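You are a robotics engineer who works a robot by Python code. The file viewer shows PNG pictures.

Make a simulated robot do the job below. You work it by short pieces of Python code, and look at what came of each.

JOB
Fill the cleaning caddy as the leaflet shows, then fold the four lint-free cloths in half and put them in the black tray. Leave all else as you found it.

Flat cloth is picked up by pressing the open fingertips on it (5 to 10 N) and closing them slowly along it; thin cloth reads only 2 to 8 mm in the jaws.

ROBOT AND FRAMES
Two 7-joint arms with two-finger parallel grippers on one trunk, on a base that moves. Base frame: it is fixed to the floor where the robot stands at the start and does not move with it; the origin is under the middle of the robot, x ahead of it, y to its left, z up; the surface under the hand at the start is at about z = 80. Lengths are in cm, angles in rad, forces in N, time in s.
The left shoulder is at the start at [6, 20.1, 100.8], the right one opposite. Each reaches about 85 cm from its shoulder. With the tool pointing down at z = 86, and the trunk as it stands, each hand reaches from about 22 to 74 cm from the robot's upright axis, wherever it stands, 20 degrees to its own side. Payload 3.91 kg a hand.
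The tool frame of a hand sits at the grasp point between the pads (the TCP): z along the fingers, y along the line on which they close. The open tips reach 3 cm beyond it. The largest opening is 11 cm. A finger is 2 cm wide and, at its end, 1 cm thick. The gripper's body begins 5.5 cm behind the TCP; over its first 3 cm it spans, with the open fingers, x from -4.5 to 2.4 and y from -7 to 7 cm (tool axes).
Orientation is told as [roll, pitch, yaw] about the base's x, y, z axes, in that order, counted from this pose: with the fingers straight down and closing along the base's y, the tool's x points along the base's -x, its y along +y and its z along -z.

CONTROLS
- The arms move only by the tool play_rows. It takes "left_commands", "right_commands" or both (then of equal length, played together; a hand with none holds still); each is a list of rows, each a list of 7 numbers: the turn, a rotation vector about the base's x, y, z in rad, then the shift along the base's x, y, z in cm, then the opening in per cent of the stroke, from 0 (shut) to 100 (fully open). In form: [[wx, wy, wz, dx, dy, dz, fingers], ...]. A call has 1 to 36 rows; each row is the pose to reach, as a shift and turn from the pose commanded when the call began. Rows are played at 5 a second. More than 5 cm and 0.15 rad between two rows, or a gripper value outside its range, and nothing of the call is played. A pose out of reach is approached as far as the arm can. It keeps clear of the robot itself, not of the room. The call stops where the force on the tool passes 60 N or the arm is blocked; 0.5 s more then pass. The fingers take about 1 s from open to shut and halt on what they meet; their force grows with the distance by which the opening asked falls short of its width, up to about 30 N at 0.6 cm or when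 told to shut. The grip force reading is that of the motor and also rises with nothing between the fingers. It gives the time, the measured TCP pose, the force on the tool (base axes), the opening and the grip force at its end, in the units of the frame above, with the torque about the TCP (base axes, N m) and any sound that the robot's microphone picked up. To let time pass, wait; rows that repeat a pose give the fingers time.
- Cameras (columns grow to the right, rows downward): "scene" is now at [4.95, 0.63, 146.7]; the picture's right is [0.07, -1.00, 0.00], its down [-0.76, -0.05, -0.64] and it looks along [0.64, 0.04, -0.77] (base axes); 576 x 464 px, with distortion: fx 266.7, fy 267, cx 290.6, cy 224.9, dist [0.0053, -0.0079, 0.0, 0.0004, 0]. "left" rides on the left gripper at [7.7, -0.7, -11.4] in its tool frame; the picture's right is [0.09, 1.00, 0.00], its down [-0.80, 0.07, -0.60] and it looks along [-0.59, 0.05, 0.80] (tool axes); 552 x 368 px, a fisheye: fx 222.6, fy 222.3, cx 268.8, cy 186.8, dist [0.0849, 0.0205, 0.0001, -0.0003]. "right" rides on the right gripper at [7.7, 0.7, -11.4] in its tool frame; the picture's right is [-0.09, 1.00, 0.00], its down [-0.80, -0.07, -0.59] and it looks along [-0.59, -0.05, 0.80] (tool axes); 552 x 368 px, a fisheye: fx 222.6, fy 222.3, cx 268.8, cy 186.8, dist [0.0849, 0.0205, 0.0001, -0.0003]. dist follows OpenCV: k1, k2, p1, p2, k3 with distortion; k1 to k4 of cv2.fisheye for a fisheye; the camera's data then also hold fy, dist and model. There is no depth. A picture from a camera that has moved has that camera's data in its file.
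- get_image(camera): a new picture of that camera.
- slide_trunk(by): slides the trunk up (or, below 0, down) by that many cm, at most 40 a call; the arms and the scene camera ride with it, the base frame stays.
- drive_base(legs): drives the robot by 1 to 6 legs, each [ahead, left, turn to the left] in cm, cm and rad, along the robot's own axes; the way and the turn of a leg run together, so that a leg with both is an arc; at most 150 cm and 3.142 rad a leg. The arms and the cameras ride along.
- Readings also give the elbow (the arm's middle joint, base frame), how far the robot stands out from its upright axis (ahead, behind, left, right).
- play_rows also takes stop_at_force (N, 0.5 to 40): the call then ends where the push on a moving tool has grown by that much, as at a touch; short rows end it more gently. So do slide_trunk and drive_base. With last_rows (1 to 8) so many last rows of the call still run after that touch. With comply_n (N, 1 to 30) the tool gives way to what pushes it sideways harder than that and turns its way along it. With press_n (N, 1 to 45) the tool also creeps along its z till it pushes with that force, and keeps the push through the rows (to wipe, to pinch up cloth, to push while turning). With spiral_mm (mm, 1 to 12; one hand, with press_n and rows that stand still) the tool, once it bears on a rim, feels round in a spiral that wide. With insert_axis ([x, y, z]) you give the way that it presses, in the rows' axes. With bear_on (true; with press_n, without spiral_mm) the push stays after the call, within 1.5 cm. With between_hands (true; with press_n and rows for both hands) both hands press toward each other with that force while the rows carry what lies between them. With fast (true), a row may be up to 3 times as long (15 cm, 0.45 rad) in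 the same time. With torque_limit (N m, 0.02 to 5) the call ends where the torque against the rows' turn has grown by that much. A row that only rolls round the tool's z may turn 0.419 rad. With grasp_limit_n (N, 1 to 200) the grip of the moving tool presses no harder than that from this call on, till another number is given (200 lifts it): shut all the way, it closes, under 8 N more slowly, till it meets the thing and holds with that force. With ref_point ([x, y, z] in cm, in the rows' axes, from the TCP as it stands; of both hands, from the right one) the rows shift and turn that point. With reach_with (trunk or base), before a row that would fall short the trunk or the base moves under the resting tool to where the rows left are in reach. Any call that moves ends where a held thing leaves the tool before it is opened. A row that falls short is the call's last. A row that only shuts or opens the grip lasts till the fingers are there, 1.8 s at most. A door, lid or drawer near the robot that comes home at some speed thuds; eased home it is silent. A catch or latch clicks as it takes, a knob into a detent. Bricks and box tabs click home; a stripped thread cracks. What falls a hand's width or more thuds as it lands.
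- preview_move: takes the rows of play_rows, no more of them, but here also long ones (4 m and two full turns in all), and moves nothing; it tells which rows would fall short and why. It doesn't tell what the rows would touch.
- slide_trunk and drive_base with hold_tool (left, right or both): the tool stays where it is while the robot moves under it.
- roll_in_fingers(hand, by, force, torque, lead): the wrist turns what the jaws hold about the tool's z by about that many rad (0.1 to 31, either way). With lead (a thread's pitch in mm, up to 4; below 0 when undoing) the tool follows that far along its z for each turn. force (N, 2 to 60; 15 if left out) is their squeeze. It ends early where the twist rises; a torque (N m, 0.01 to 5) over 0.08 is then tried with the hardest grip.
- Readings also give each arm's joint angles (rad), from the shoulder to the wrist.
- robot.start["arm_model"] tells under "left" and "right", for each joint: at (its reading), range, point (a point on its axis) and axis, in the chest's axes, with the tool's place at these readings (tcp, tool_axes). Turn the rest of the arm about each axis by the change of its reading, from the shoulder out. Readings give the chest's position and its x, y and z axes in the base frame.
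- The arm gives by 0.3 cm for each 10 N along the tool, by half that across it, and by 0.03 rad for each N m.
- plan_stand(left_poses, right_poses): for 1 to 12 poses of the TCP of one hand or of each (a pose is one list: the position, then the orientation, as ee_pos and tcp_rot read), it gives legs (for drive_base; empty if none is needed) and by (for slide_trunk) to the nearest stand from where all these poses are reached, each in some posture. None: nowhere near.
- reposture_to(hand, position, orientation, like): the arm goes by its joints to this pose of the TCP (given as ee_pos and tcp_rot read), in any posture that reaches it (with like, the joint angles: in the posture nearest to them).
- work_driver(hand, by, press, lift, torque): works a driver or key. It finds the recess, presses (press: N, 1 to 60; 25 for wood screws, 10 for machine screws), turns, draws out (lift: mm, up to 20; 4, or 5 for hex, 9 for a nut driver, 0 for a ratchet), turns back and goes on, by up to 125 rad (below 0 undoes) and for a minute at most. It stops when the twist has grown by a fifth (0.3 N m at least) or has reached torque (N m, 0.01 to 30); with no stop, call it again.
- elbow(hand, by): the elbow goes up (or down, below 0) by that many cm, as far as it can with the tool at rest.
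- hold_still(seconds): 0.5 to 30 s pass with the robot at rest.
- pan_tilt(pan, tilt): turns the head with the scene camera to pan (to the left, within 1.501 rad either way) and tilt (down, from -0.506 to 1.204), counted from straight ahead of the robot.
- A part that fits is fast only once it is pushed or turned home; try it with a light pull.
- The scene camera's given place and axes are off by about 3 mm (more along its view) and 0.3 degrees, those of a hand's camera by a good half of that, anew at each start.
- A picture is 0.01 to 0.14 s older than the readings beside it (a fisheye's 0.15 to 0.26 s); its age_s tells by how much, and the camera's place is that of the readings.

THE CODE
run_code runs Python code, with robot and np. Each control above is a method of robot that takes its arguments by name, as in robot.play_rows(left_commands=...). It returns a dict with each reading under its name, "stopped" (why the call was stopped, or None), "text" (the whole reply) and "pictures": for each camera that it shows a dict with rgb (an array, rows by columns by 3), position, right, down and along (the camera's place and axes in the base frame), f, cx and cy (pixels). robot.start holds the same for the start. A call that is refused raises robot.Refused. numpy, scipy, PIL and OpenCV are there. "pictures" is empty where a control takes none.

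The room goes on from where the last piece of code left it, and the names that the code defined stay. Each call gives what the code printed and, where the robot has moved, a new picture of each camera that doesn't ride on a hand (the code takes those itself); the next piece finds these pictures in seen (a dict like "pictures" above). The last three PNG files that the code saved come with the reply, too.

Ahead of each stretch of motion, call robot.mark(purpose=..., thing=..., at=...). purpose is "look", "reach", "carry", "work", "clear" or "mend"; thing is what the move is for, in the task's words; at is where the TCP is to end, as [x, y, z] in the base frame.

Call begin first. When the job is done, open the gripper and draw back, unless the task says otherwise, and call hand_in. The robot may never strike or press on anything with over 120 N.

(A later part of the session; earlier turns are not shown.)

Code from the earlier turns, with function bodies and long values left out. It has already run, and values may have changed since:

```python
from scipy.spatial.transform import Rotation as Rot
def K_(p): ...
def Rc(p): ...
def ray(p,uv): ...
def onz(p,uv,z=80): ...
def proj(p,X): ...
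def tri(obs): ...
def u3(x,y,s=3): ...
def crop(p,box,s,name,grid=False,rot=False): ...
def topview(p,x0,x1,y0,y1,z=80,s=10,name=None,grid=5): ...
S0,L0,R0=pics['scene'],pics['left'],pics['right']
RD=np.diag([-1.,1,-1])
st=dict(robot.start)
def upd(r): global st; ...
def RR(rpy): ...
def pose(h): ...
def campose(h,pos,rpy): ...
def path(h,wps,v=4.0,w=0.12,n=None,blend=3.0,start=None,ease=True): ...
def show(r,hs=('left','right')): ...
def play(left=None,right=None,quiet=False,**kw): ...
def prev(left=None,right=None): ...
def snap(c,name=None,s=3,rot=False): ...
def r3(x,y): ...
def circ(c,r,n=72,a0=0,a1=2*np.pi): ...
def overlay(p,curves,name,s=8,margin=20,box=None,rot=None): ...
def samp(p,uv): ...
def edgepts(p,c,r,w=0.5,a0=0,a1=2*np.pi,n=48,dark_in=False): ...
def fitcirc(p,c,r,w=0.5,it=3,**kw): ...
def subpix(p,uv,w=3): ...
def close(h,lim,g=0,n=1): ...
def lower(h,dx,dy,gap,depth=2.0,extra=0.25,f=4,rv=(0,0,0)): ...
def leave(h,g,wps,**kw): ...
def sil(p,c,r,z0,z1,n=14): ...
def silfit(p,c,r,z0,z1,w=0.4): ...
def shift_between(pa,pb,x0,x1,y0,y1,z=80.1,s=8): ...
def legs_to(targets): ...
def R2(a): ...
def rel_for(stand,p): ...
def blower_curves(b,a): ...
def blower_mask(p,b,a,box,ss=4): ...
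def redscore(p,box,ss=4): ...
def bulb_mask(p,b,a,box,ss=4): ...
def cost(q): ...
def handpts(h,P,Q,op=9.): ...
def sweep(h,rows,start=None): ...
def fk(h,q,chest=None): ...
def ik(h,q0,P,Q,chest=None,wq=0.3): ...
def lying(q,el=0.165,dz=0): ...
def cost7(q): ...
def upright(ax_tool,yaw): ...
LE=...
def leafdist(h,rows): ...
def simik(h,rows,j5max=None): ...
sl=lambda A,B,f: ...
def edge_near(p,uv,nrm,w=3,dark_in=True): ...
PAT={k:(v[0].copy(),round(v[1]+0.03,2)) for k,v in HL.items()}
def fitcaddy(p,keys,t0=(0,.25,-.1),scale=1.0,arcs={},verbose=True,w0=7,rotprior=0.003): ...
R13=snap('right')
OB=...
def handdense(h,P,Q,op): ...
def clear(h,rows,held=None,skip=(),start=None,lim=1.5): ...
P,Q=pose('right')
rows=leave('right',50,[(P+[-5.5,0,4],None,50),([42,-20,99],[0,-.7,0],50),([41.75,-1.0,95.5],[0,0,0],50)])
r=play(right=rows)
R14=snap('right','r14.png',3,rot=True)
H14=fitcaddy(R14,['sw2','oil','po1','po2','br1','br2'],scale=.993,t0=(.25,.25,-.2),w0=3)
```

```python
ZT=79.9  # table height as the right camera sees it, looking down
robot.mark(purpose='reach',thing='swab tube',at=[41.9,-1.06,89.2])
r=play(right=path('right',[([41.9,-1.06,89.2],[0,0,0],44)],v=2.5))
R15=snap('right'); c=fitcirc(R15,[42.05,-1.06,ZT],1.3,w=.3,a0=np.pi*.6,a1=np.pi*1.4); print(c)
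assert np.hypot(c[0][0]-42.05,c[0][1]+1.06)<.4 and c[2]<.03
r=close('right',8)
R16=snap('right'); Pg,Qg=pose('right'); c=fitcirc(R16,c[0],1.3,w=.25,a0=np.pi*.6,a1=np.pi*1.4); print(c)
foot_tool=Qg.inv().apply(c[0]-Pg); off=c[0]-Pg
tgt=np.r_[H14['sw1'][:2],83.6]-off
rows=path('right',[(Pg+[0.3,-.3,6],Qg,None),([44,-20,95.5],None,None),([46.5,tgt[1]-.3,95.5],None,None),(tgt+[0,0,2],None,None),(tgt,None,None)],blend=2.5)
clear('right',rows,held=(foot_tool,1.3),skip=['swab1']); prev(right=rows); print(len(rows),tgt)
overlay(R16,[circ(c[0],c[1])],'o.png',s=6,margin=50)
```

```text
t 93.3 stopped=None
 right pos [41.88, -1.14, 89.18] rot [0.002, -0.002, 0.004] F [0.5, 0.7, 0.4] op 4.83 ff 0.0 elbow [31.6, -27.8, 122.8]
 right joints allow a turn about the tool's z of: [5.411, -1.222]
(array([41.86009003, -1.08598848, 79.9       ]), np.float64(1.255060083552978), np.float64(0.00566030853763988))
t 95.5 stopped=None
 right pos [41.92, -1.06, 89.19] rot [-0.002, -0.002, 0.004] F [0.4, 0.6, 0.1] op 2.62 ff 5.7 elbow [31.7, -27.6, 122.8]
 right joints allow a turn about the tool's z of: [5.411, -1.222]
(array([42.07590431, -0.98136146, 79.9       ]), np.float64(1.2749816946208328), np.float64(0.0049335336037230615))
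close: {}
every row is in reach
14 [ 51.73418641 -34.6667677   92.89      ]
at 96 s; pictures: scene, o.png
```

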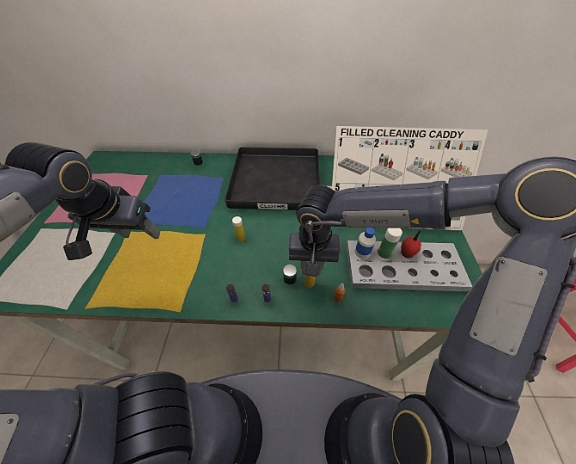

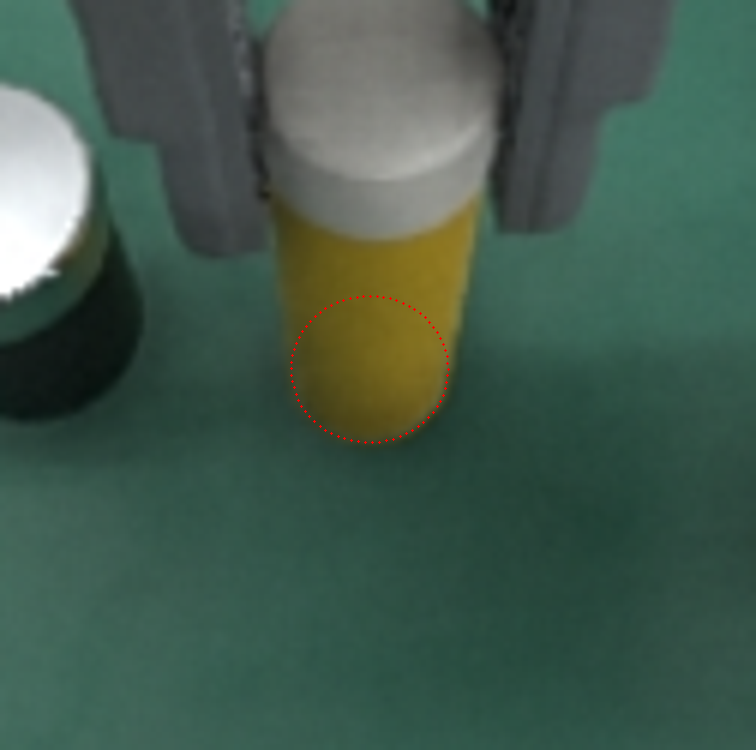

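```python
def soft(rows):
    """split the last step so that the hand eases to rest"""
    rows=np.array(rows); a=rows[-2] if len(rows)>1 else np.r_[np.zeros(6),rows[-1][6]]
    return np.vstack([rows[:-1],a+(rows[-1]-a)*.93,rows[-1]])
robot.mark(purpose='carry',thing='swab tube',at=tgt.round(1).tolist())
r=play(right=soft(rows)); print(r['right_joint angles'])
def hover(h,hole,keys,rad,arcs={},name='o.png',t0=None):
    p=snap(h); P,Q=pose(h); ft=P+Q.apply(foot_tool)
    H=fitcaddy(p,keys,scale=.993,t0=t0 or ((.3,.22,-.1) if h=='right' else (0,.1,.1)),w0=4,arcs=arcs)
    d=ft[:2]-p['position'][:2]; a=np.arctan2(d[1],d[0])+np.pi
    c=fitcirc(p,ft,rad,w=.25,a0=a-1.2,a1=a+1.2)
    print('foot model',ft.round(2),'seen',c[0].round(2),'r %.2f res %.3f'%c[1:],'near edge x %.2f'%(c[0][0]-c[1]+rad),'hole',H[hole].round(2))
    overlay(p,[circ(ft,rad),circ(H[hole],PAT[hole][1])],name,s=8,margin=35)
    return p,ft,c,H
p,ft,c,H=hover('right','sw1',['sw2','oil','po2','br1','br2','po1'],1.28)
```

```text
t 99.6 stopped=None
 right pos [51.69, -34.7, 92.82] rot [-0.002, -0.002, 0.004] F [0.7, 0.6, -0.3] op 2.62 ff 5.7 elbow [22.0, -42.1, 120.3]
 right joints allow a turn about the tool's z of: [6.283, -0.175]
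[0.836, 0.679, 0.937, 1.464, 2.229, -1.346, -2.899]
t [ 0.34  0.51 -0.04] rot [ 0.0051 -0.0004  0.0008] bias px -0.32 med res 0.08
foot model [ 51.85 -34.62  83.53] seen [ 51.87 -34.59  83.53] r 1.29 res 0.013 near edge x 51.85 hole [ 51.87 -34.3   82.53]
at 100 s; pictures: scene, o.png
```

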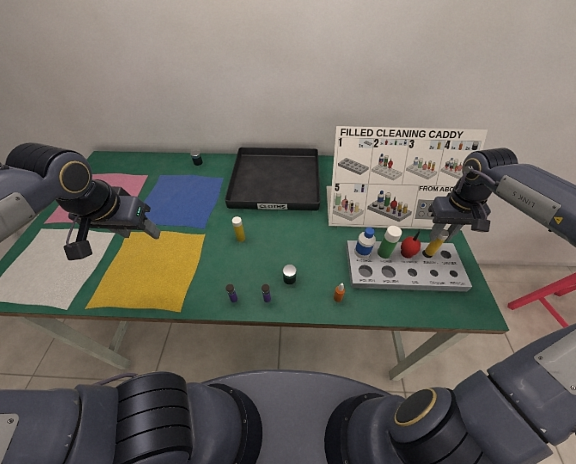

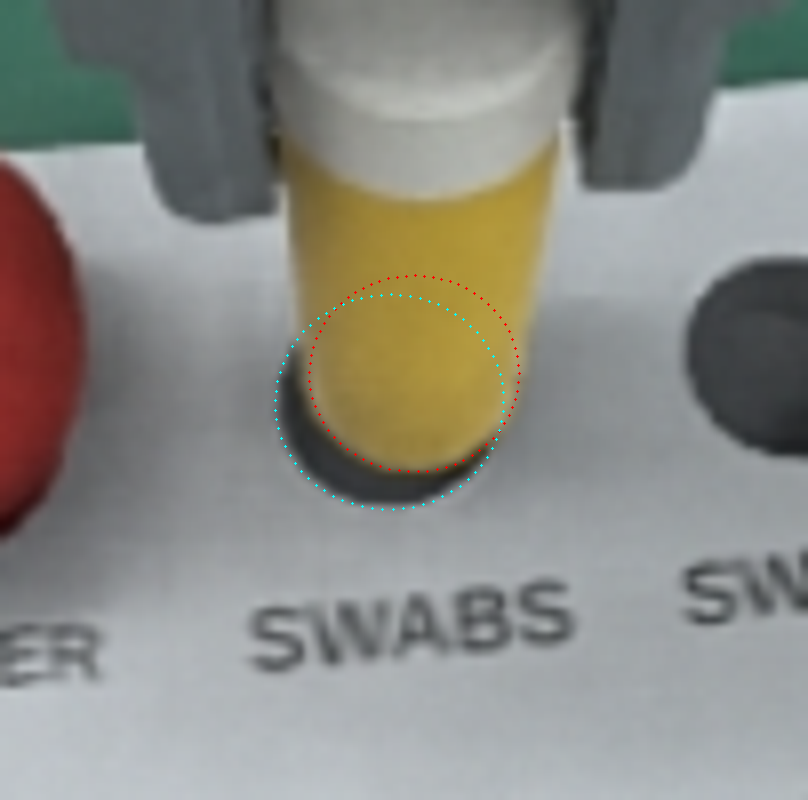

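```python
def seat(h,dx,dy,f=3,extra=0.35):
    P,Q=pose(h); travel=P[2]-(Pg[2]+0.79)
    robot.mark(purpose='carry',thing=THING,at=[round(P[0]+dx,2),round(P[1]+dy,2),round(Pg[2]+.79,2)])
    r=lower(h,dx,dy,travel-1.86,depth=1.86,extra=extra,f=f)
    print('height over the table at rest: %.2f'%(r[h+'_ee_pos'][2]-Pg[2]))
    p=snap(h); crop(p,(200,50,360,220),5,'o.png',rot=True); return r
THING='swab tube'
r=seat('right',0.01,0.30); print(r['right_joint angles'])
```

```text
t 102.3 stopped=stopped in row 10 (right hand): the force on the tool changed by as much as was asked; the commanded pose now lies on the row's line, as far along as the tool got
 right pos [51.67, -34.34, 89.97] rot [0.0, -0.002, 0.004] F [0.6, 0.5, -0.1] op 2.62 ff 4.4 elbow [22.6, -42.5, 119.2]
 right joints allow a turn about the tool's z of: [6.283, -0.175] | stopped in row 10 (right hand): the force on the tool changed by as much as was asked; the commanded pose now lies on the row's line, as far along as the tool got
height over the table at rest: 0.78
[0.838, 0.719, 0.913, 1.501, 2.19, -1.288, -2.868]
at 102 s; pictures: scene, o.png
```

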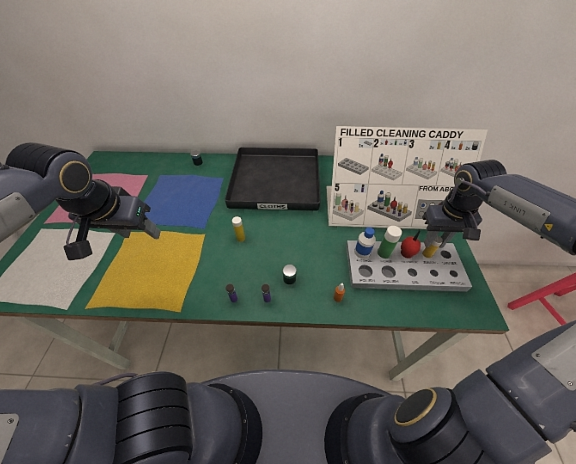

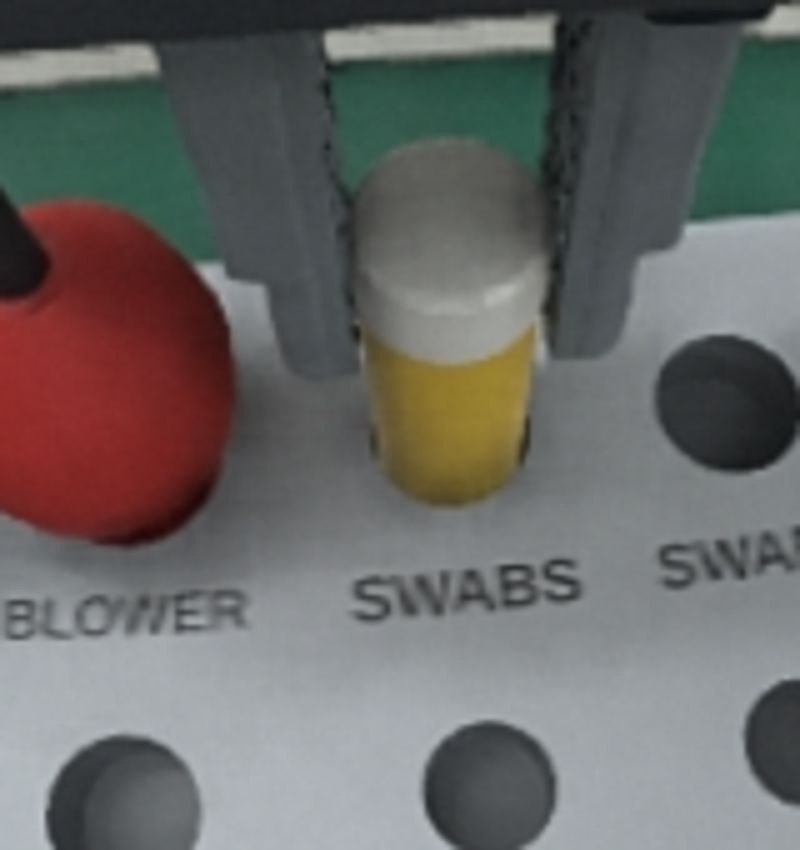

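```python
OB['swab1']=[51.65,-34.4,1.3,89.9]
P,Q=pose('right'); Qs=RR([0,-0.25,0.45])
tz=Qs.apply([0,0,-1.]); G=np.array([56.3,20.3,88.0])-1.2*tz; print(G)
rows=leave('right',32,[(P+[0,0,7.5],None,32),([51,-24,99],[0,-.1,.1],42),([54,12,98],[0,-.23,.4],50),(G-6*tz,Qs,50)])
clear('right',rows); prev(right=rows); print(len(rows))
robot.mark(purpose='reach',thing='swab tube',at=G.round(1).tolist())
r=play(right=soft(rows)); print(r['right_joint angles'])
def footfit(p,c,rad,w=.35,z=None):
    d=np.array(c[:2])-p['position'][:2]; a=np.arctan2(d[1],d[0])+np.pi
    c,rr,res=fitcirc(p,[c[0],c[1],ZT if z is None else z],rad,w=w,a0=a-1.25,a1=a+1.25)
    c[:2]-=(rr-rad)*d/np.linalg.norm(d); print('foot',c.round(2),'r %.2f res %.3f'%(rr,res)); return c
R17=snap('right'); c=footfit(R17,[56.3,20.3],1.28); overlay(R17,[circ(c,1.28),circ(c+[0,0,9.1],1.33)],'o.png',s=6,margin=50)
```

```text
[56.03267099 20.17086537 89.16269491]
close: {('fing', 'bulb'): 0.4, ('fing', 'noz'): 1.4, ('fing', 'swab1'): 0.2}
every row is in reach
19
t 107.7 stopped=None
 right pos [54.73, 19.55, 94.99] rot [0.007, -0.25, 0.443] F [0.5, 0.5, 0.0] op 5.51 ff 0.0 elbow [37.4, -11.4, 115.6]
 right joints allow a turn about the tool's z of: [5.76, -0.524]
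[-0.368, 1.225, 0.873, 1.011, 1.962, -1.356, -2.412]
foot [56.44 20.6  79.9 ] r 1.28 res 0.005
at 108 s; pictures: scene, o.png
```

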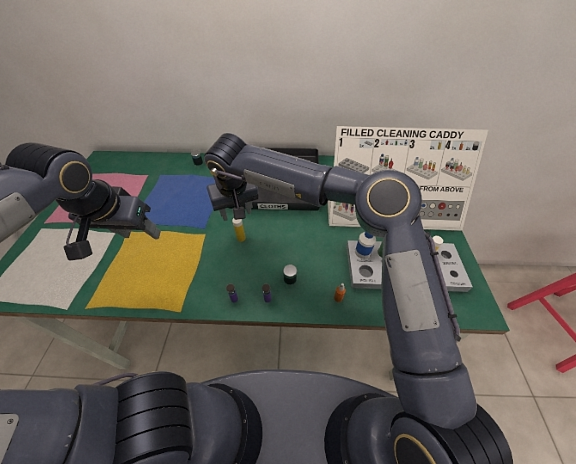

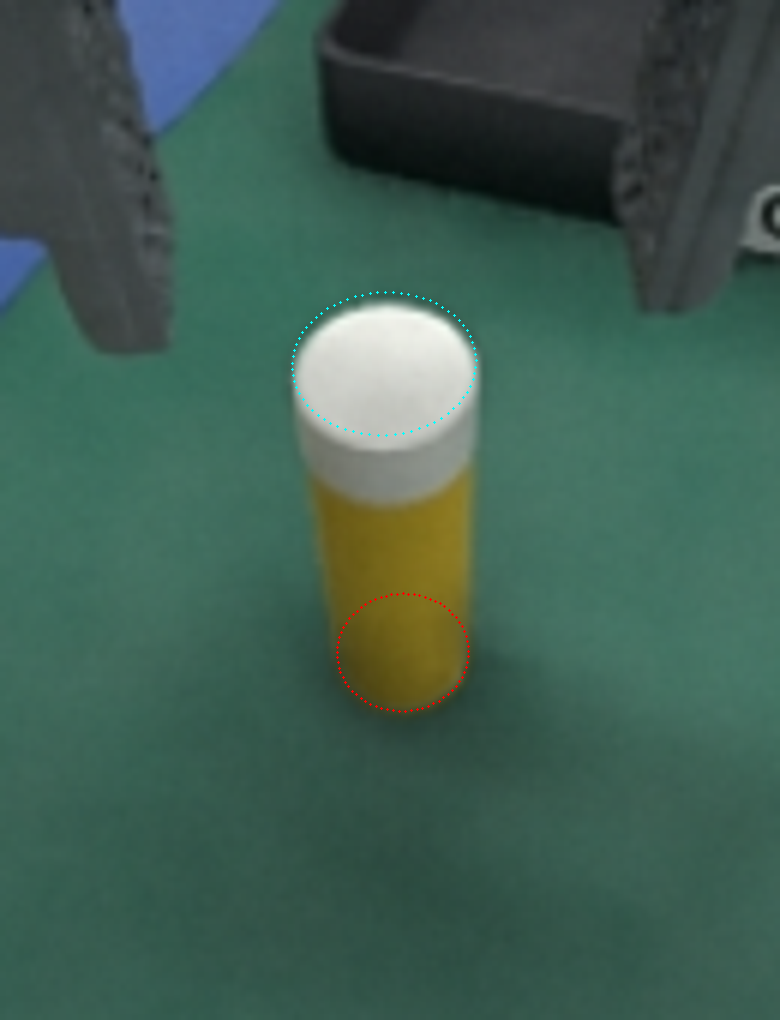

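```python
def grasp(h,G,Q,c,rad,op,lim,v=2.5,z=None,via=None):
    global Pg,Qg,foot_tool
    robot.mark(purpose='reach',thing=THING,at=np.round(G,1).tolist())
    r=play(**{h:soft(path(h,([via] if via else [])+[(G,Q,op)],v=v))},quiet=True)
    p=snap(h); c1=footfit(p,c,rad,z=z); overlay(p,[circ(c1,rad)],'o.png',s=5,margin=60)
    assert np.hypot(*(c1-c)[:2])<.35,'moved'
    r=close(h,lim); Pg,Qg=pose(h); p=snap(h); c2=footfit(p,c1,rad,w=.25,z=z); foot_tool=Qg.inv().apply(c2-Pg)
    overlay(p,[circ(c2,rad)],'o.png',s=5,margin=60); return c2
G=np.array([56.29,20.45,88.0])-1.2*tz
c2=grasp('right',G,Qs,c,1.28,44,8)
Qp=Rot.from_euler('z',-0.45-0.1)*Qg
tgt=np.r_[H['sw2'][:2],83.55]-Qp.apply(foot_tool)
rows=path('right',[(Pg+[-.3,-.3,5.5],Qg,None),([48,8,96],sl(Qg,Qp,.3),None),([43.5,-14,96],sl(Qg,Qp,.7),None),([45,-36,96],Qp,None),(tgt+[0,0,2.5],None,None),(tgt,None,None)],blend=3)
clear('right',rows,held=(foot_tool,1.3),skip=['swab2']); prev(right=rows); print(len(rows),tgt)
```

```text
foot [56.37 20.57 79.9 ] r 1.31 res 0.008
t 111.2 stopped=None
 right pos [55.97, 20.22, 89.19] rot [-0.005, -0.248, 0.456] F [0.6, 0.4, 0.0] op 2.62 ff 7.9 elbow [38.4, -10.3, 112.6]
 right joints allow a turn about the tool's z of: [5.76, -0.524]
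foot [56.48 20.57 79.9 ] r 1.32 res 0.007
close: {}
every row is in reach
21 [ 51.34452682 -39.56713031  92.84      ]
at 111 s; pictures: scene, o.png
```

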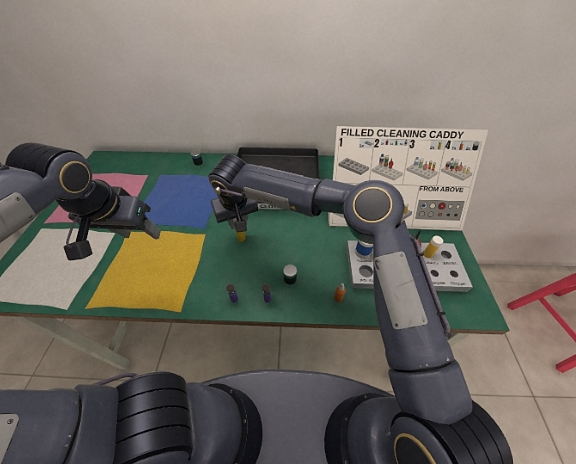

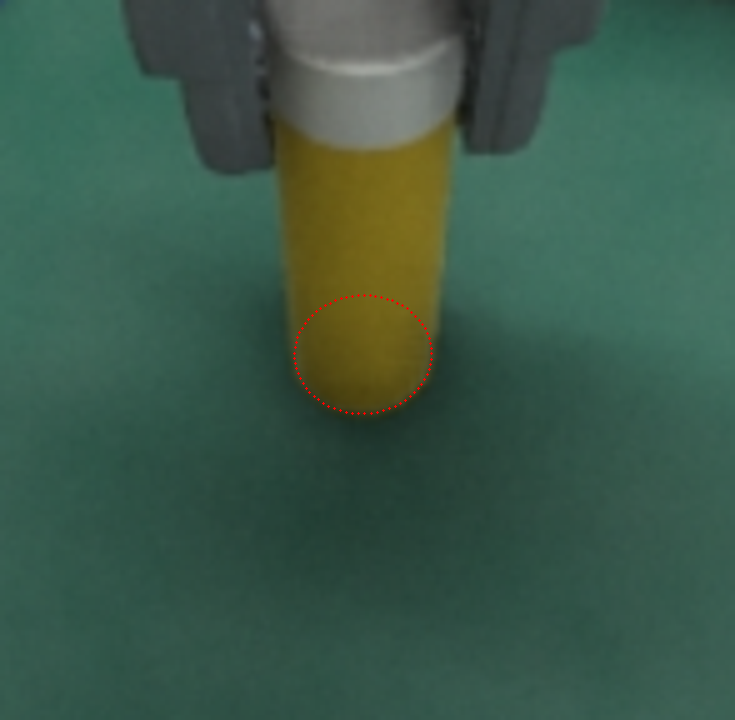

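```python
robot.mark(purpose='carry',thing='swab tube',at=tgt.round(1).tolist())
r=play(right=soft(rows)); print(r['right_joint angles'])
p,ft,c,H=hover('right','sw2',['oil','po2','br1','br2','po1'],1.28,t0=(.3,.45,-.05))
```

```text
t 116.5 stopped=None
 right pos [51.35, -39.58, 92.83] rot [-0.005, -0.248, -0.093] F [0.4, 0.4, -0.1] op 2.62 ff 7.7 elbow [16.7, -43.2, 121.9]
 right joints allow a turn about the tool's z of: [6.283, -0.175]
[1.068, 0.581, 1.002, 1.602, 2.192, -1.033, -2.878]
t [0.39 0.48 0.05] rot [0.0053 0.     0.0015] bias px -0.31 med res 0.08
foot model [ 51.97 -39.55  83.54] seen [ 52.12 -39.56  83.54] r 1.39 res 0.017 near edge x 52.01 hole [ 52.02 -39.56  82.59]
at 117 s; pictures: scene, o.png
```

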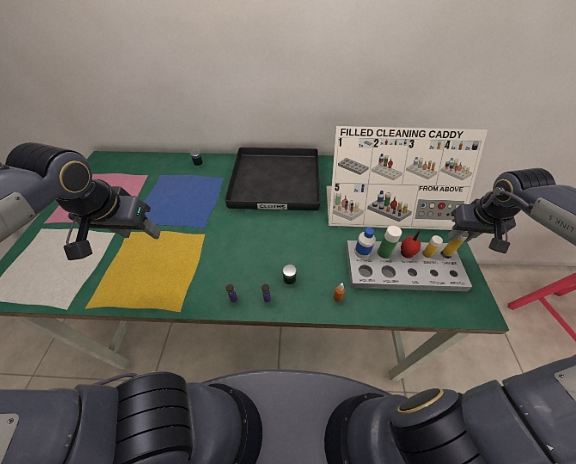

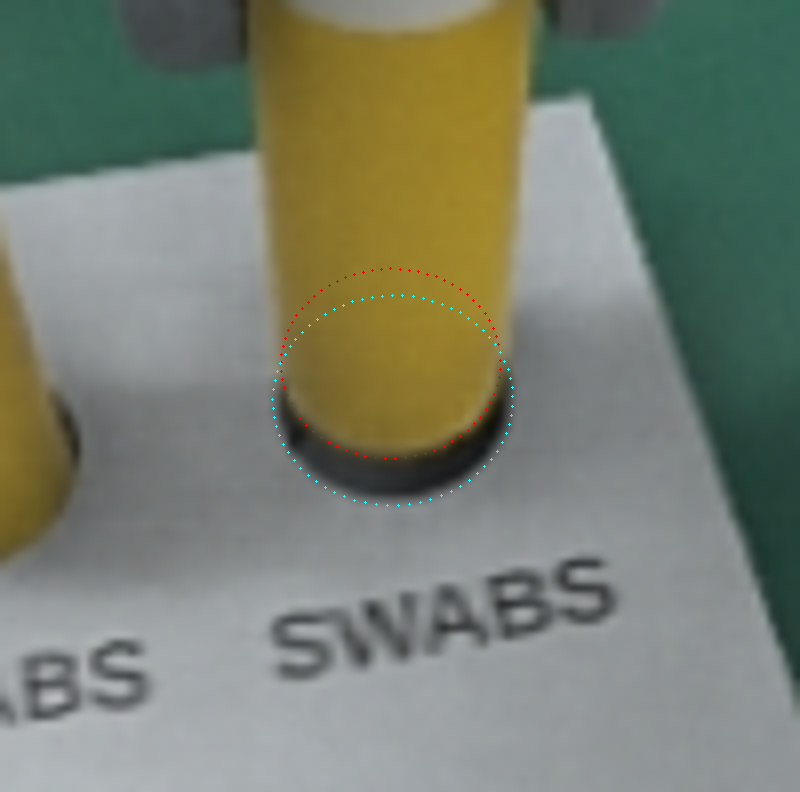

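```python
r=seat('right',0.03,0.0)
assert abs(r['right_ee_pos'][2]-Pg[2]-.79)<.25
OB['swab2']=[51.75,-39.6,1.3,89.9]
P,Q=pose('right'); Qs=RR([0,-0.3,0.0]); tz=Qs.apply([0,0,-1.]); G=np.array([38.2,-8.45,84.4])-1.6*tz; print(G)
rows=leave('right',32,[(P+[-1,0,4.5],None,32),([44,-33,96],None,40),([37,-12,95.5],Qs,45),(G+[-1.5,0,7.5],Qs,45)])
clear('right',rows); prev(right=rows); print(len(rows))
THING='oil bottle'
robot.mark(purpose='reach',thing=THING,at=G.round(1).tolist())
r=play(right=soft(rows)); print(r['right_joint angles'])
R18=snap('right'); c=footfit(R18,[38.4,-8.4],1.13); overlay(R18,[circ(c,1.13),circ(c+[0,0,5],1.15),circ(c+[0,0,8],.3)],'o2.png',s=8,margin=30)
```

```text
t 119.2 stopped=stopped in row 10 (right hand): the force on the tool changed by as much as was asked; the commanded pose now lies on the row's line, as far along as the tool got
 right pos [51.37, -39.53, 89.99] rot [-0.005, -0.248, -0.093] F [0.7, 0.5, -0.4] op 2.58 ff 7.1 elbow [17.4, -43.9, 120.8]
 right joints allow a turn about the tool's z of: [6.283, -0.175] | stopped in row 10 (right hand): the force on the tool changed by as much as was asked; the commanded pose now lies on the row's line, as far along as the tool got
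height over the table at rest: 0.80
[37.72716767 -8.45       85.92853838]
close: {('fing', 'swab1'): 0.4, ('fing', 'swab2'): 0.2}
every row is in reach
13
t 123.3 stopped=None
 right pos [36.23, -8.45, 93.48] rot [0.0, -0.302, 0.0] F [0.4, 0.4, 0.0] op 4.9 ff 0.1 elbow [20.1, -33.9, 128.2]
 right joints allow a turn about the tool's z of: [4.887, -1.396]
[0.41, 0.41, 1.103, 2.281, 2.065, -0.979, -1.765]
foot [38.41 -8.62 79.9 ] r 1.15 res 0.009
at 123 s; pictures: scene, o.png, o2.png
```

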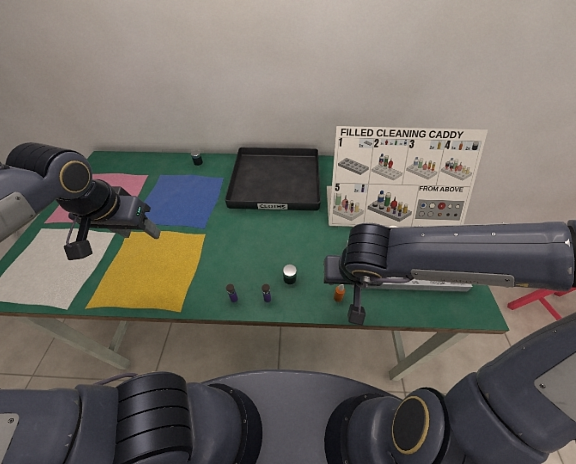

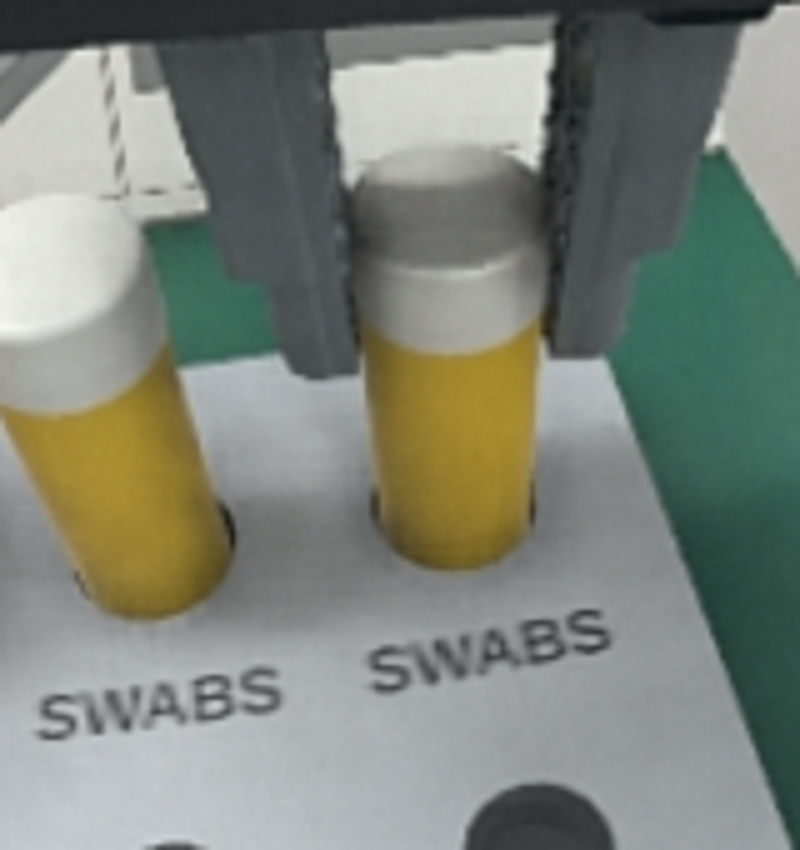

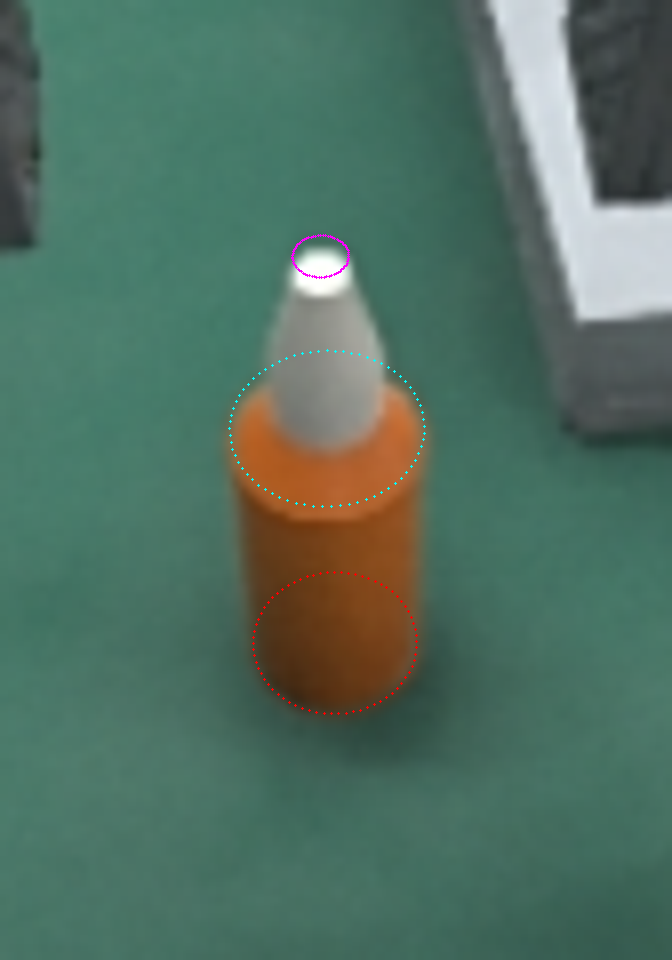

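```python
G=np.array([38.22,-8.68,83.9])-1.9*tz
c2=grasp('right',G,Qs,c,1.13,40,7,v=3)
Qp=Qg
tgt=np.r_[H['oil'][:2]+[0,-.08],83.5]-Qp.apply(foot_tool)
rows=path('right',[(Pg+[0,-.5,5],Qg,None),(tgt+[-1.5,3,1.8],None,None),(tgt+[0,0,1.2],None,None),(tgt,None,None)],blend=2)
clear('right',rows,held=(foot_tool,1.15),skip=['oil']); prev(right=rows); print(len(rows),tgt)
assert 2.0<st['right_opening']<2.5
robot.mark(purpose='carry',thing=THING,at=tgt.round(1).tolist())
r=play(right=soft(rows)); print(r['right_joint angles'])
p,ft,c,H=hover('right','oil',['po2','br1','br2','po1'],1.13,t0=(.3,.4,-.05))
```

```text
foot [38.37 -8.49 79.9 ] r 1.13 res 0.004
t 127.2 stopped=None
 right pos [37.67, -8.72, 85.72] rot [0.004, -0.298, -0.003] F [0.4, -0.2, 1.7] op 2.2 ff 6.0 elbow [27.1, -33.3, 124.2]
 right joints allow a turn about the tool's z of: [4.538, -1.396]
foot [38.41 -8.79 79.9 ] r 1.16 res 0.006
close: {}
every row is in reach
9 [ 44.86020156 -28.61703493  89.32      ]
t 129.6 stopped=None
 right pos [44.83, -28.65, 89.26] rot [0.007, -0.3, -0.003] F [0.3, 0.8, -0.4] op 2.2 ff 6.2 elbow [14.9, -40.5, 125.4]
 right joints allow a turn about the tool's z of: [6.109, -0.524]
[1.052, 0.44, 1.007, 2.058, 2.07, -0.749, -2.56]
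t [0.38 0.41 0.09] rot [ 0.0031 -0.0001  0.0016] bias px -0.33 med res 0.07
foot model [ 45.59 -28.71  83.44] seen [ 45.88 -28.69  83.44] r 1.39 res 0.014 near edge x 45.62 hole [ 45.59 -28.69  82.69]
at 130 s; pictures: scene, o.png
```

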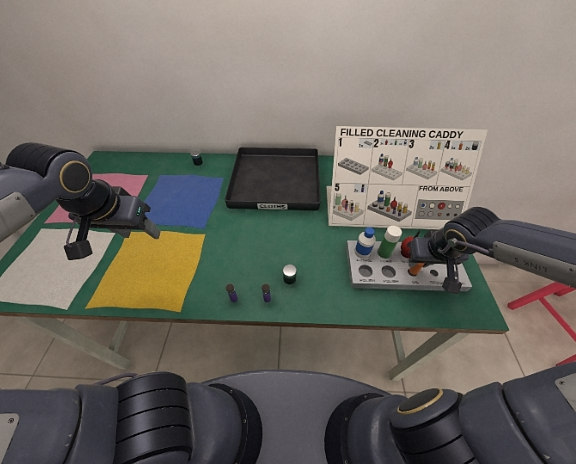

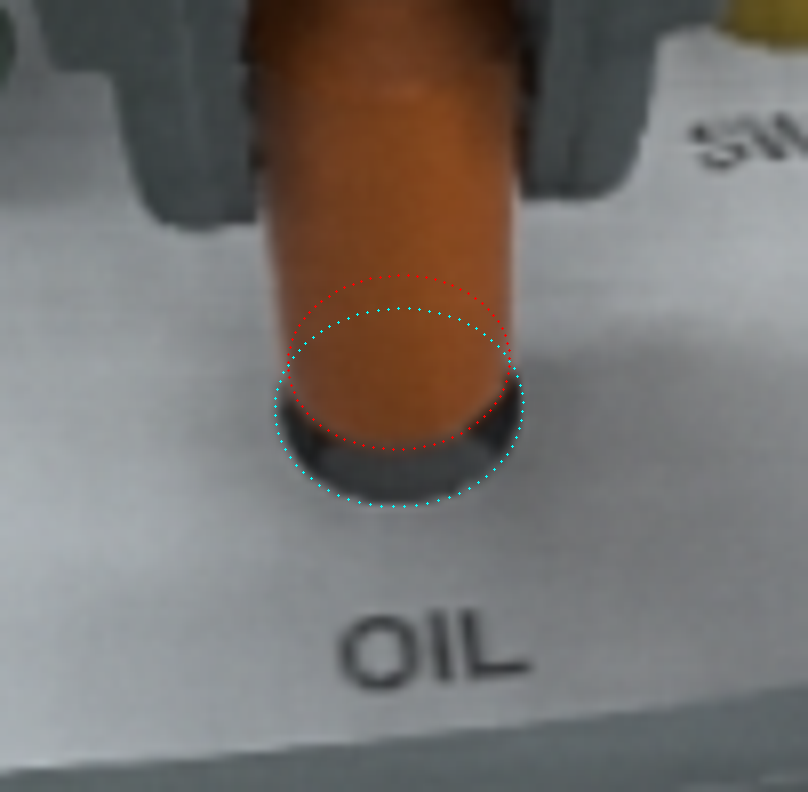

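```python
r=seat('right',-0.02,0.0)
assert abs(r['right_ee_pos'][2]-Pg[2]-.79)<.25
OB['oil']=[45.4,-28.65,1.15,88.8]
P,Q=pose('right'); G=np.array([42.95,4.25,84.0])-1.9*tz; print(G)
rows=leave('right',29,[(P+[-1.8,0,6.5],None,29),([42,-18,94],None,50),(G+[-1.5,0,6.5],Qs,58)])
clear('right',rows); prev(right=rows); print(len(rows))
THING='polish jar'
robot.mark(purpose='reach',thing=THING,at=G.round(1).tolist())
r=play(right=soft(rows)); print(r['right_joint angles'])
R19=snap('right'); c=footfit(R19,[43.2,4.3],1.78); overlay(R19,[circ(c,1.78),circ(c+[0,0,5],1.8)],'o2.png',s=8,margin=30)
```

```text
t 132.2 stopped=stopped in row 10 (right hand): the force on the tool changed by as much as was asked; the commanded pose now lies on the row's line, as far along as the tool got
 right pos [44.84, -28.68, 86.54] rot [0.007, -0.3, -0.003] F [0.5, 0.6, -0.3] op 2.2 ff 6.0 elbow [16.4, -41.3, 124.1]
 right joints allow a turn about the tool's z of: [6.109, -0.524] | stopped in row 10 (right hand): the force on the tool changed by as much as was asked; the commanded pose now lies on the row's line, as far along as the tool got
height over the table at rest: 0.82
[42.38851161  4.25       85.81513933]
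close: {('fing', 'oil'): 0.2}
every row is in reach
13
t 135.8 stopped=None
 right pos [40.94, 4.38, 92.36] rot [-0.005, -0.305, -0.005] F [0.5, 0.3, 0.0] op 6.35 ff 0.0 elbow [31.8, -24.3, 123.9]
 right joints allow a turn about the tool's z of: [5.236, -1.396]
[-0.093, 0.796, 0.881, 1.937, 1.92, -1.173, -1.536]
foot [43.49  4.55 79.9 ] r 1.78 res 0.006
at 136 s; pictures: scene, o.png, o2.png
```

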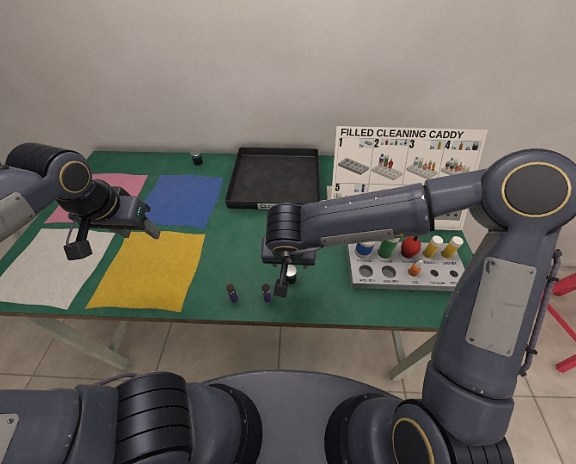

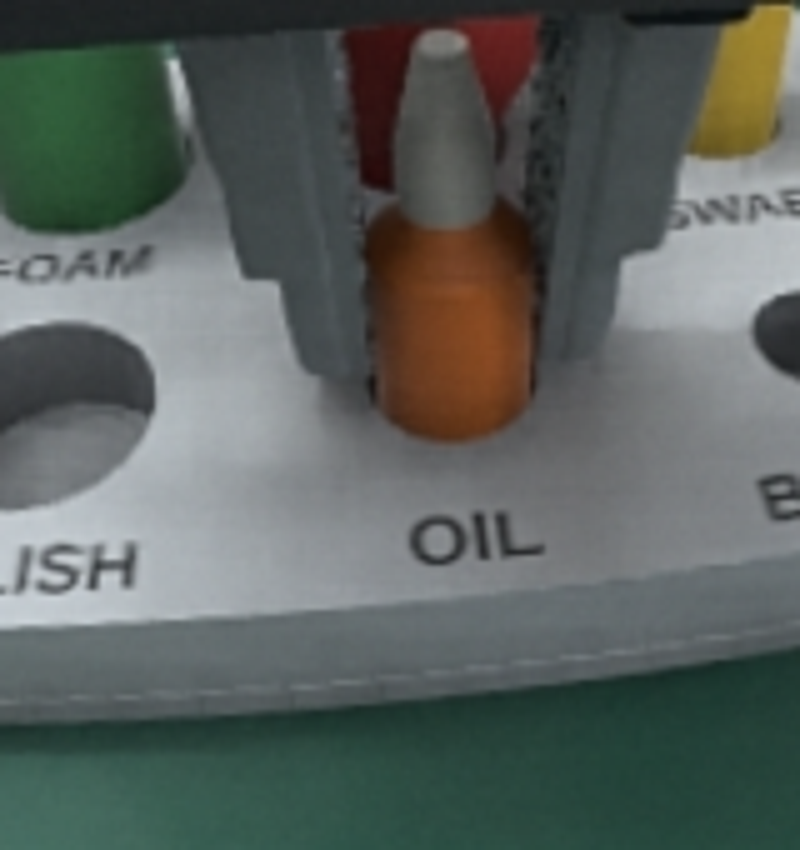

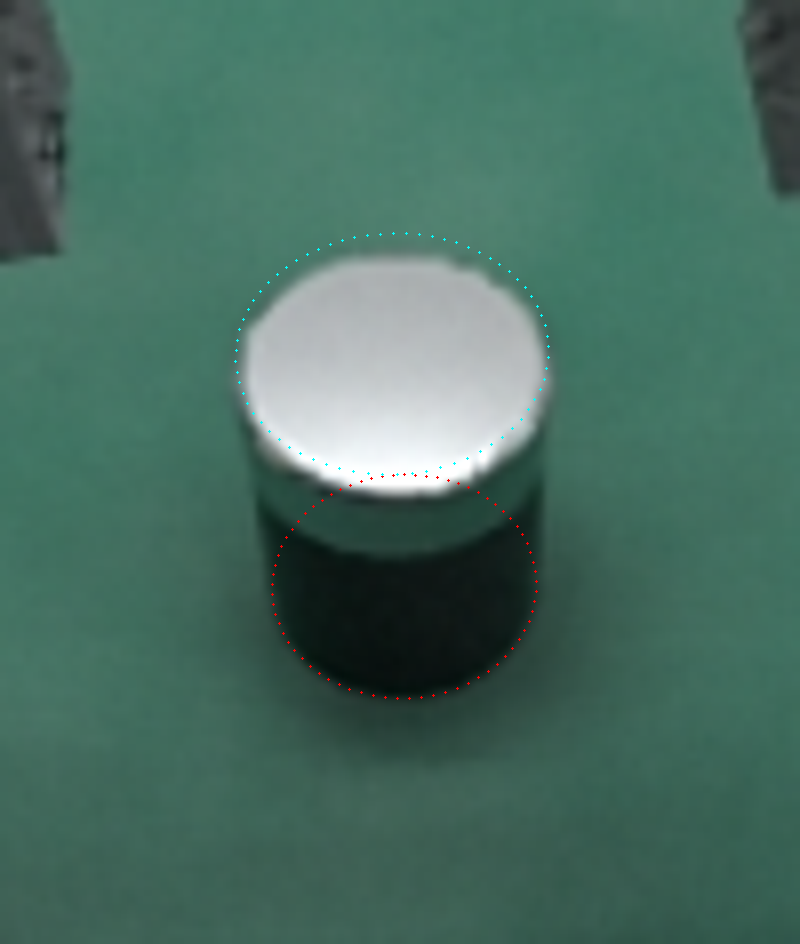

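```python
G=np.array([43.2,4.42,83.9])-1.9*tz
c2=grasp('right',G,Qs,c,1.78,52,12,v=3)
Qp=Qg
tgt=np.r_[H['po2'][:2],83.5]-Qp.apply(foot_tool)
rows=path('right',[(Pg+[0,-.5,5],Qg,None),(tgt+[-1,4,1.8],None,None),(tgt+[0,0,1.2],None,None),(tgt,None,None)],blend=2)
clear('right',rows,held=(foot_tool,1.8),skip=['pol1']); prev(right=rows); print(len(rows),tgt)
assert 3.3<st['right_opening']<3.9
robot.mark(purpose='carry',thing=THING,at=tgt.round(1).tolist())
r=play(right=soft(rows)); print(r['right_joint angles'])
p,ft,c,H=hover('right','po2',['br1','br2','po1'],1.78,t0=(.35,.4,.05))
```

```text
foot [43.29  4.49 79.9 ] r 1.76 res 0.005
t 138.8 stopped=None
 right pos [42.6, 4.45, 85.71] rot [-0.002, -0.295, 0.003] F [1.0, 1.2, 2.1] op 3.57 ff 9.9 elbow [35.0, -23.0, 120.3]
 right joints allow a turn about the tool's z of: [5.236, -1.571]
foot [43.39  4.43 79.9 ] r 1.78 res 0.012
close: {}
every row is in reach
10 [ 44.6743806 -22.2443799  89.31     ]
t 141.3 stopped=None
 right pos [44.63, -22.34, 89.3] rot [-0.002, -0.295, 0.003] F [0.7, 0.6, -0.5] op 3.57 ff 10.5 elbow [18.0, -39.0, 125.6]
 right joints allow a turn about the tool's z of: [5.934, -0.698]
[0.819, 0.463, 0.949, 2.11, 1.988, -0.794, -2.302]
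t [0.35 0.38 0.05] rot [ 0.0018 -0.0001  0.0004] bias px -0.32 med res 0.08
foot model [ 45.42 -22.36  83.49] seen [ 45.75 -22.43  83.49] r 2.10 res 0.034 near edge x 45.44 hole [ 45.44 -22.29  82.66]
at 141 s; pictures: scene, o.png
```

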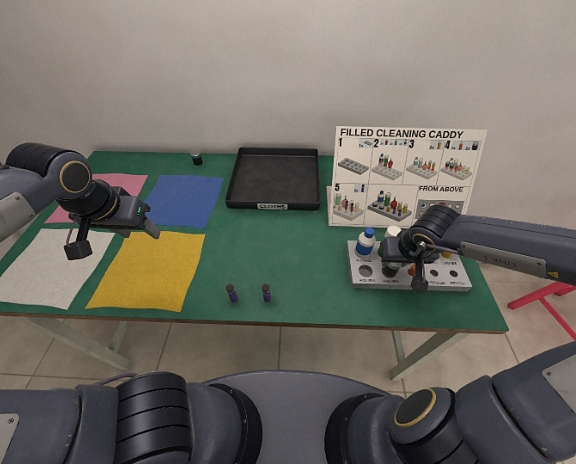

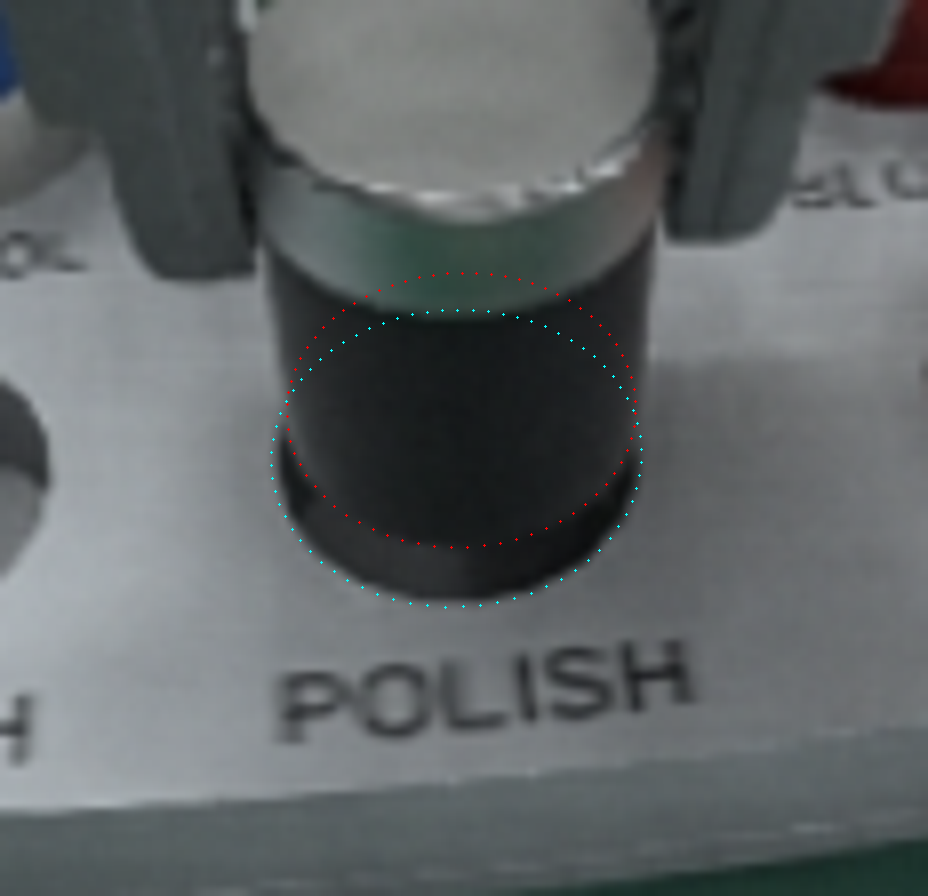

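```python
r=seat('right',0.0,0.06)
assert abs(r['right_ee_pos'][2]-Pg[2]-.79)<.25
OB['pol1']=[45.25,-22.3,1.8,85.6]
P,Q=pose('right')
rr=leave('right',41,[(P+[-1.8,0,6.5],None,41),([39,-32,98],None,41),([36,-52,100],[0,-.25,-.2],41)])
rl=path('left',[([73.5,27.8,94],[0,-.88,0.1],80)],n=len(rr))
clear('right',rr); clear('left',rl); prev(left=rl,right=rr); print(len(rr),np.abs(np.diff(rl,axis=0)).max(0))
```

```text
t 143.9 stopped=stopped in row 10 (right hand): the force on the tool changed by as much as was asked; the commanded pose now lies on the row's line, as far along as the tool got
 right pos [44.68, -22.24, 86.5] rot [0.0, -0.293, 0.003] F [0.9, 0.5, -0.7] op 3.57 ff 10.6 elbow [19.9, -39.5, 124.2]
 right joints allow a turn about the tool's z of: [5.934, -0.873] | stopped in row 10 (right hand): the force on the tool changed by as much as was asked; the commanded pose now lies on the row's line, as far along as the tool got
height over the table at rest: 0.79
close: {('fing', 'pol1'): 0.2, ('fing', 'oil'): 1.3}
close: {}
every row is in reach
13 [0.00294696 0.05010742 0.00836746 2.91551724 0.7        0.85948276
 2.5862069 ]
at 144 s; pictures: scene, o.png
```

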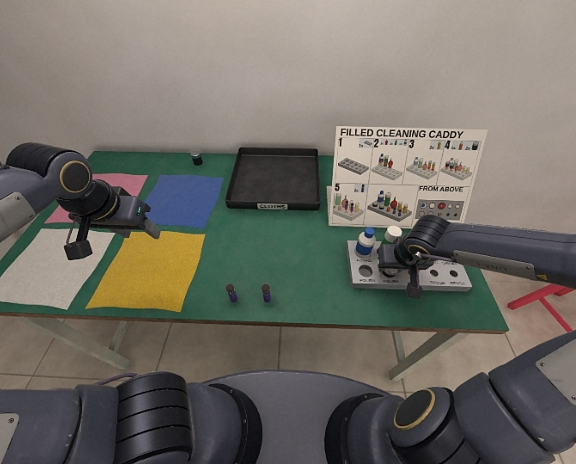

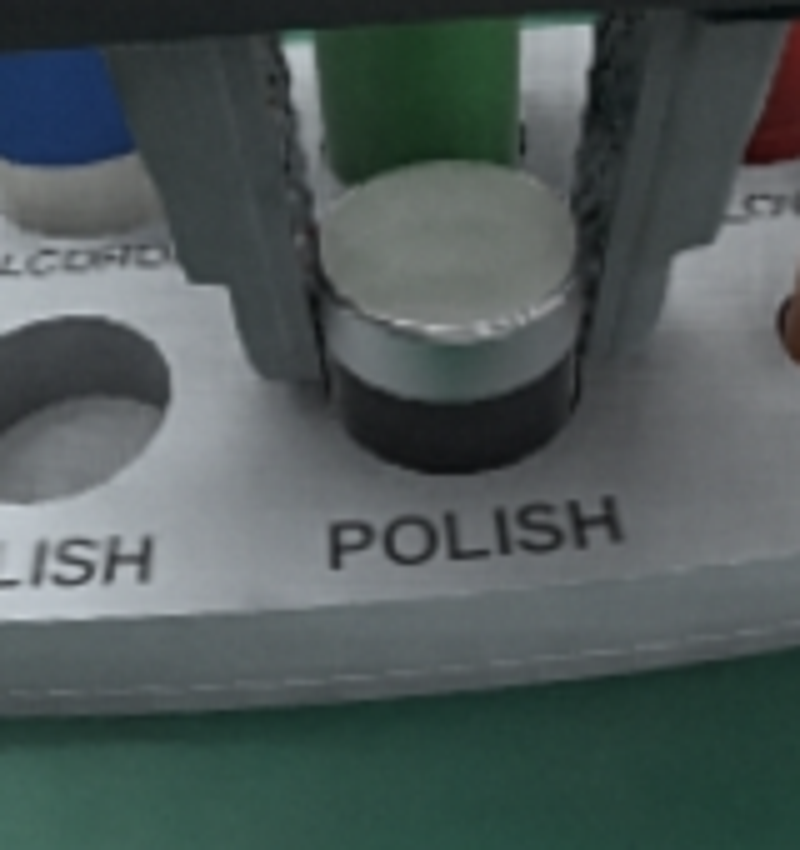

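```python
robot.mark(purpose='clear',thing='polish jar',at=[36,-52,100])
r=play(left=rl,right=rr)
robot.mark(purpose='reach',thing='polish jar',at=[80,42.2,94])
legs,tr=legs_to([(7.8,16,0)])
r=upd(robot.drive_base(legs=legs)); show(r); print(r['robot x, y, heading'],r['left_joint angles'])
L11=snap('left'); c=footfit(L11,[93.2,43.8],1.78,z=80.1,w=.6); overlay(L11,[circ(c,1.78),circ(c+[0,0,4.7],1.8)],'o.png',s=8,margin=40)
print(silfit(L11,c,1.8,81,83))
```

```text
t 148.2 stopped=None
 left pos [73.43, 27.82, 93.98] rot [0.0, -0.882, 0.105] F [0.2, -1.6, 0.1] op 8.85 ff 0.2 elbow [31.9, 22.4, 124.49]
 right pos [35.96, -51.93, 100.03] rot [0.0, -0.255, -0.202] F [0.5, 0.8, -0.1] op 4.6 ff 0.1 elbow [0.4, -49.1, 112.8]
 left joints allow a turn about the tool's z of: [4.014, -4.014] | right joints allow a turn about the tool's z of: [6.283, 0.0]
t 150.0 stopped=None
 left pos [79.83, 42.12, 94.06] rot [0.0, -0.881, 0.101] F [0.3, -1.7, 0.7] op 8.85 ff 0.0 elbow [38.2, 36.7, 124.5]
 right pos [42.21, -37.64, 100.01] rot [0.002, -0.255, -0.206] F [0.6, 0.6, -0.1] op 4.6 ff 0.1 elbow [6.6, -34.6, 112.8]
[8.09, 16.03, -0.006] [-0.311, 0.853, -0.59, 1.367, 0.469, 0.105, -0.396]
foot [93.03 44.21 80.1 ] r 1.58 res 0.018
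{'bearing': np.float64(0.15754618678668003), 'r_at_D': np.float64(1.7593290239178723), 'D': np.float64(27.0998277642536), 'D_for_r': np.float64(27.726303217023254), 'c_sameD': array([93.03, 44.19]), 'c_for_r': array([93.65, 44.29])}
at 150 s; pictures: scene, o.png
```

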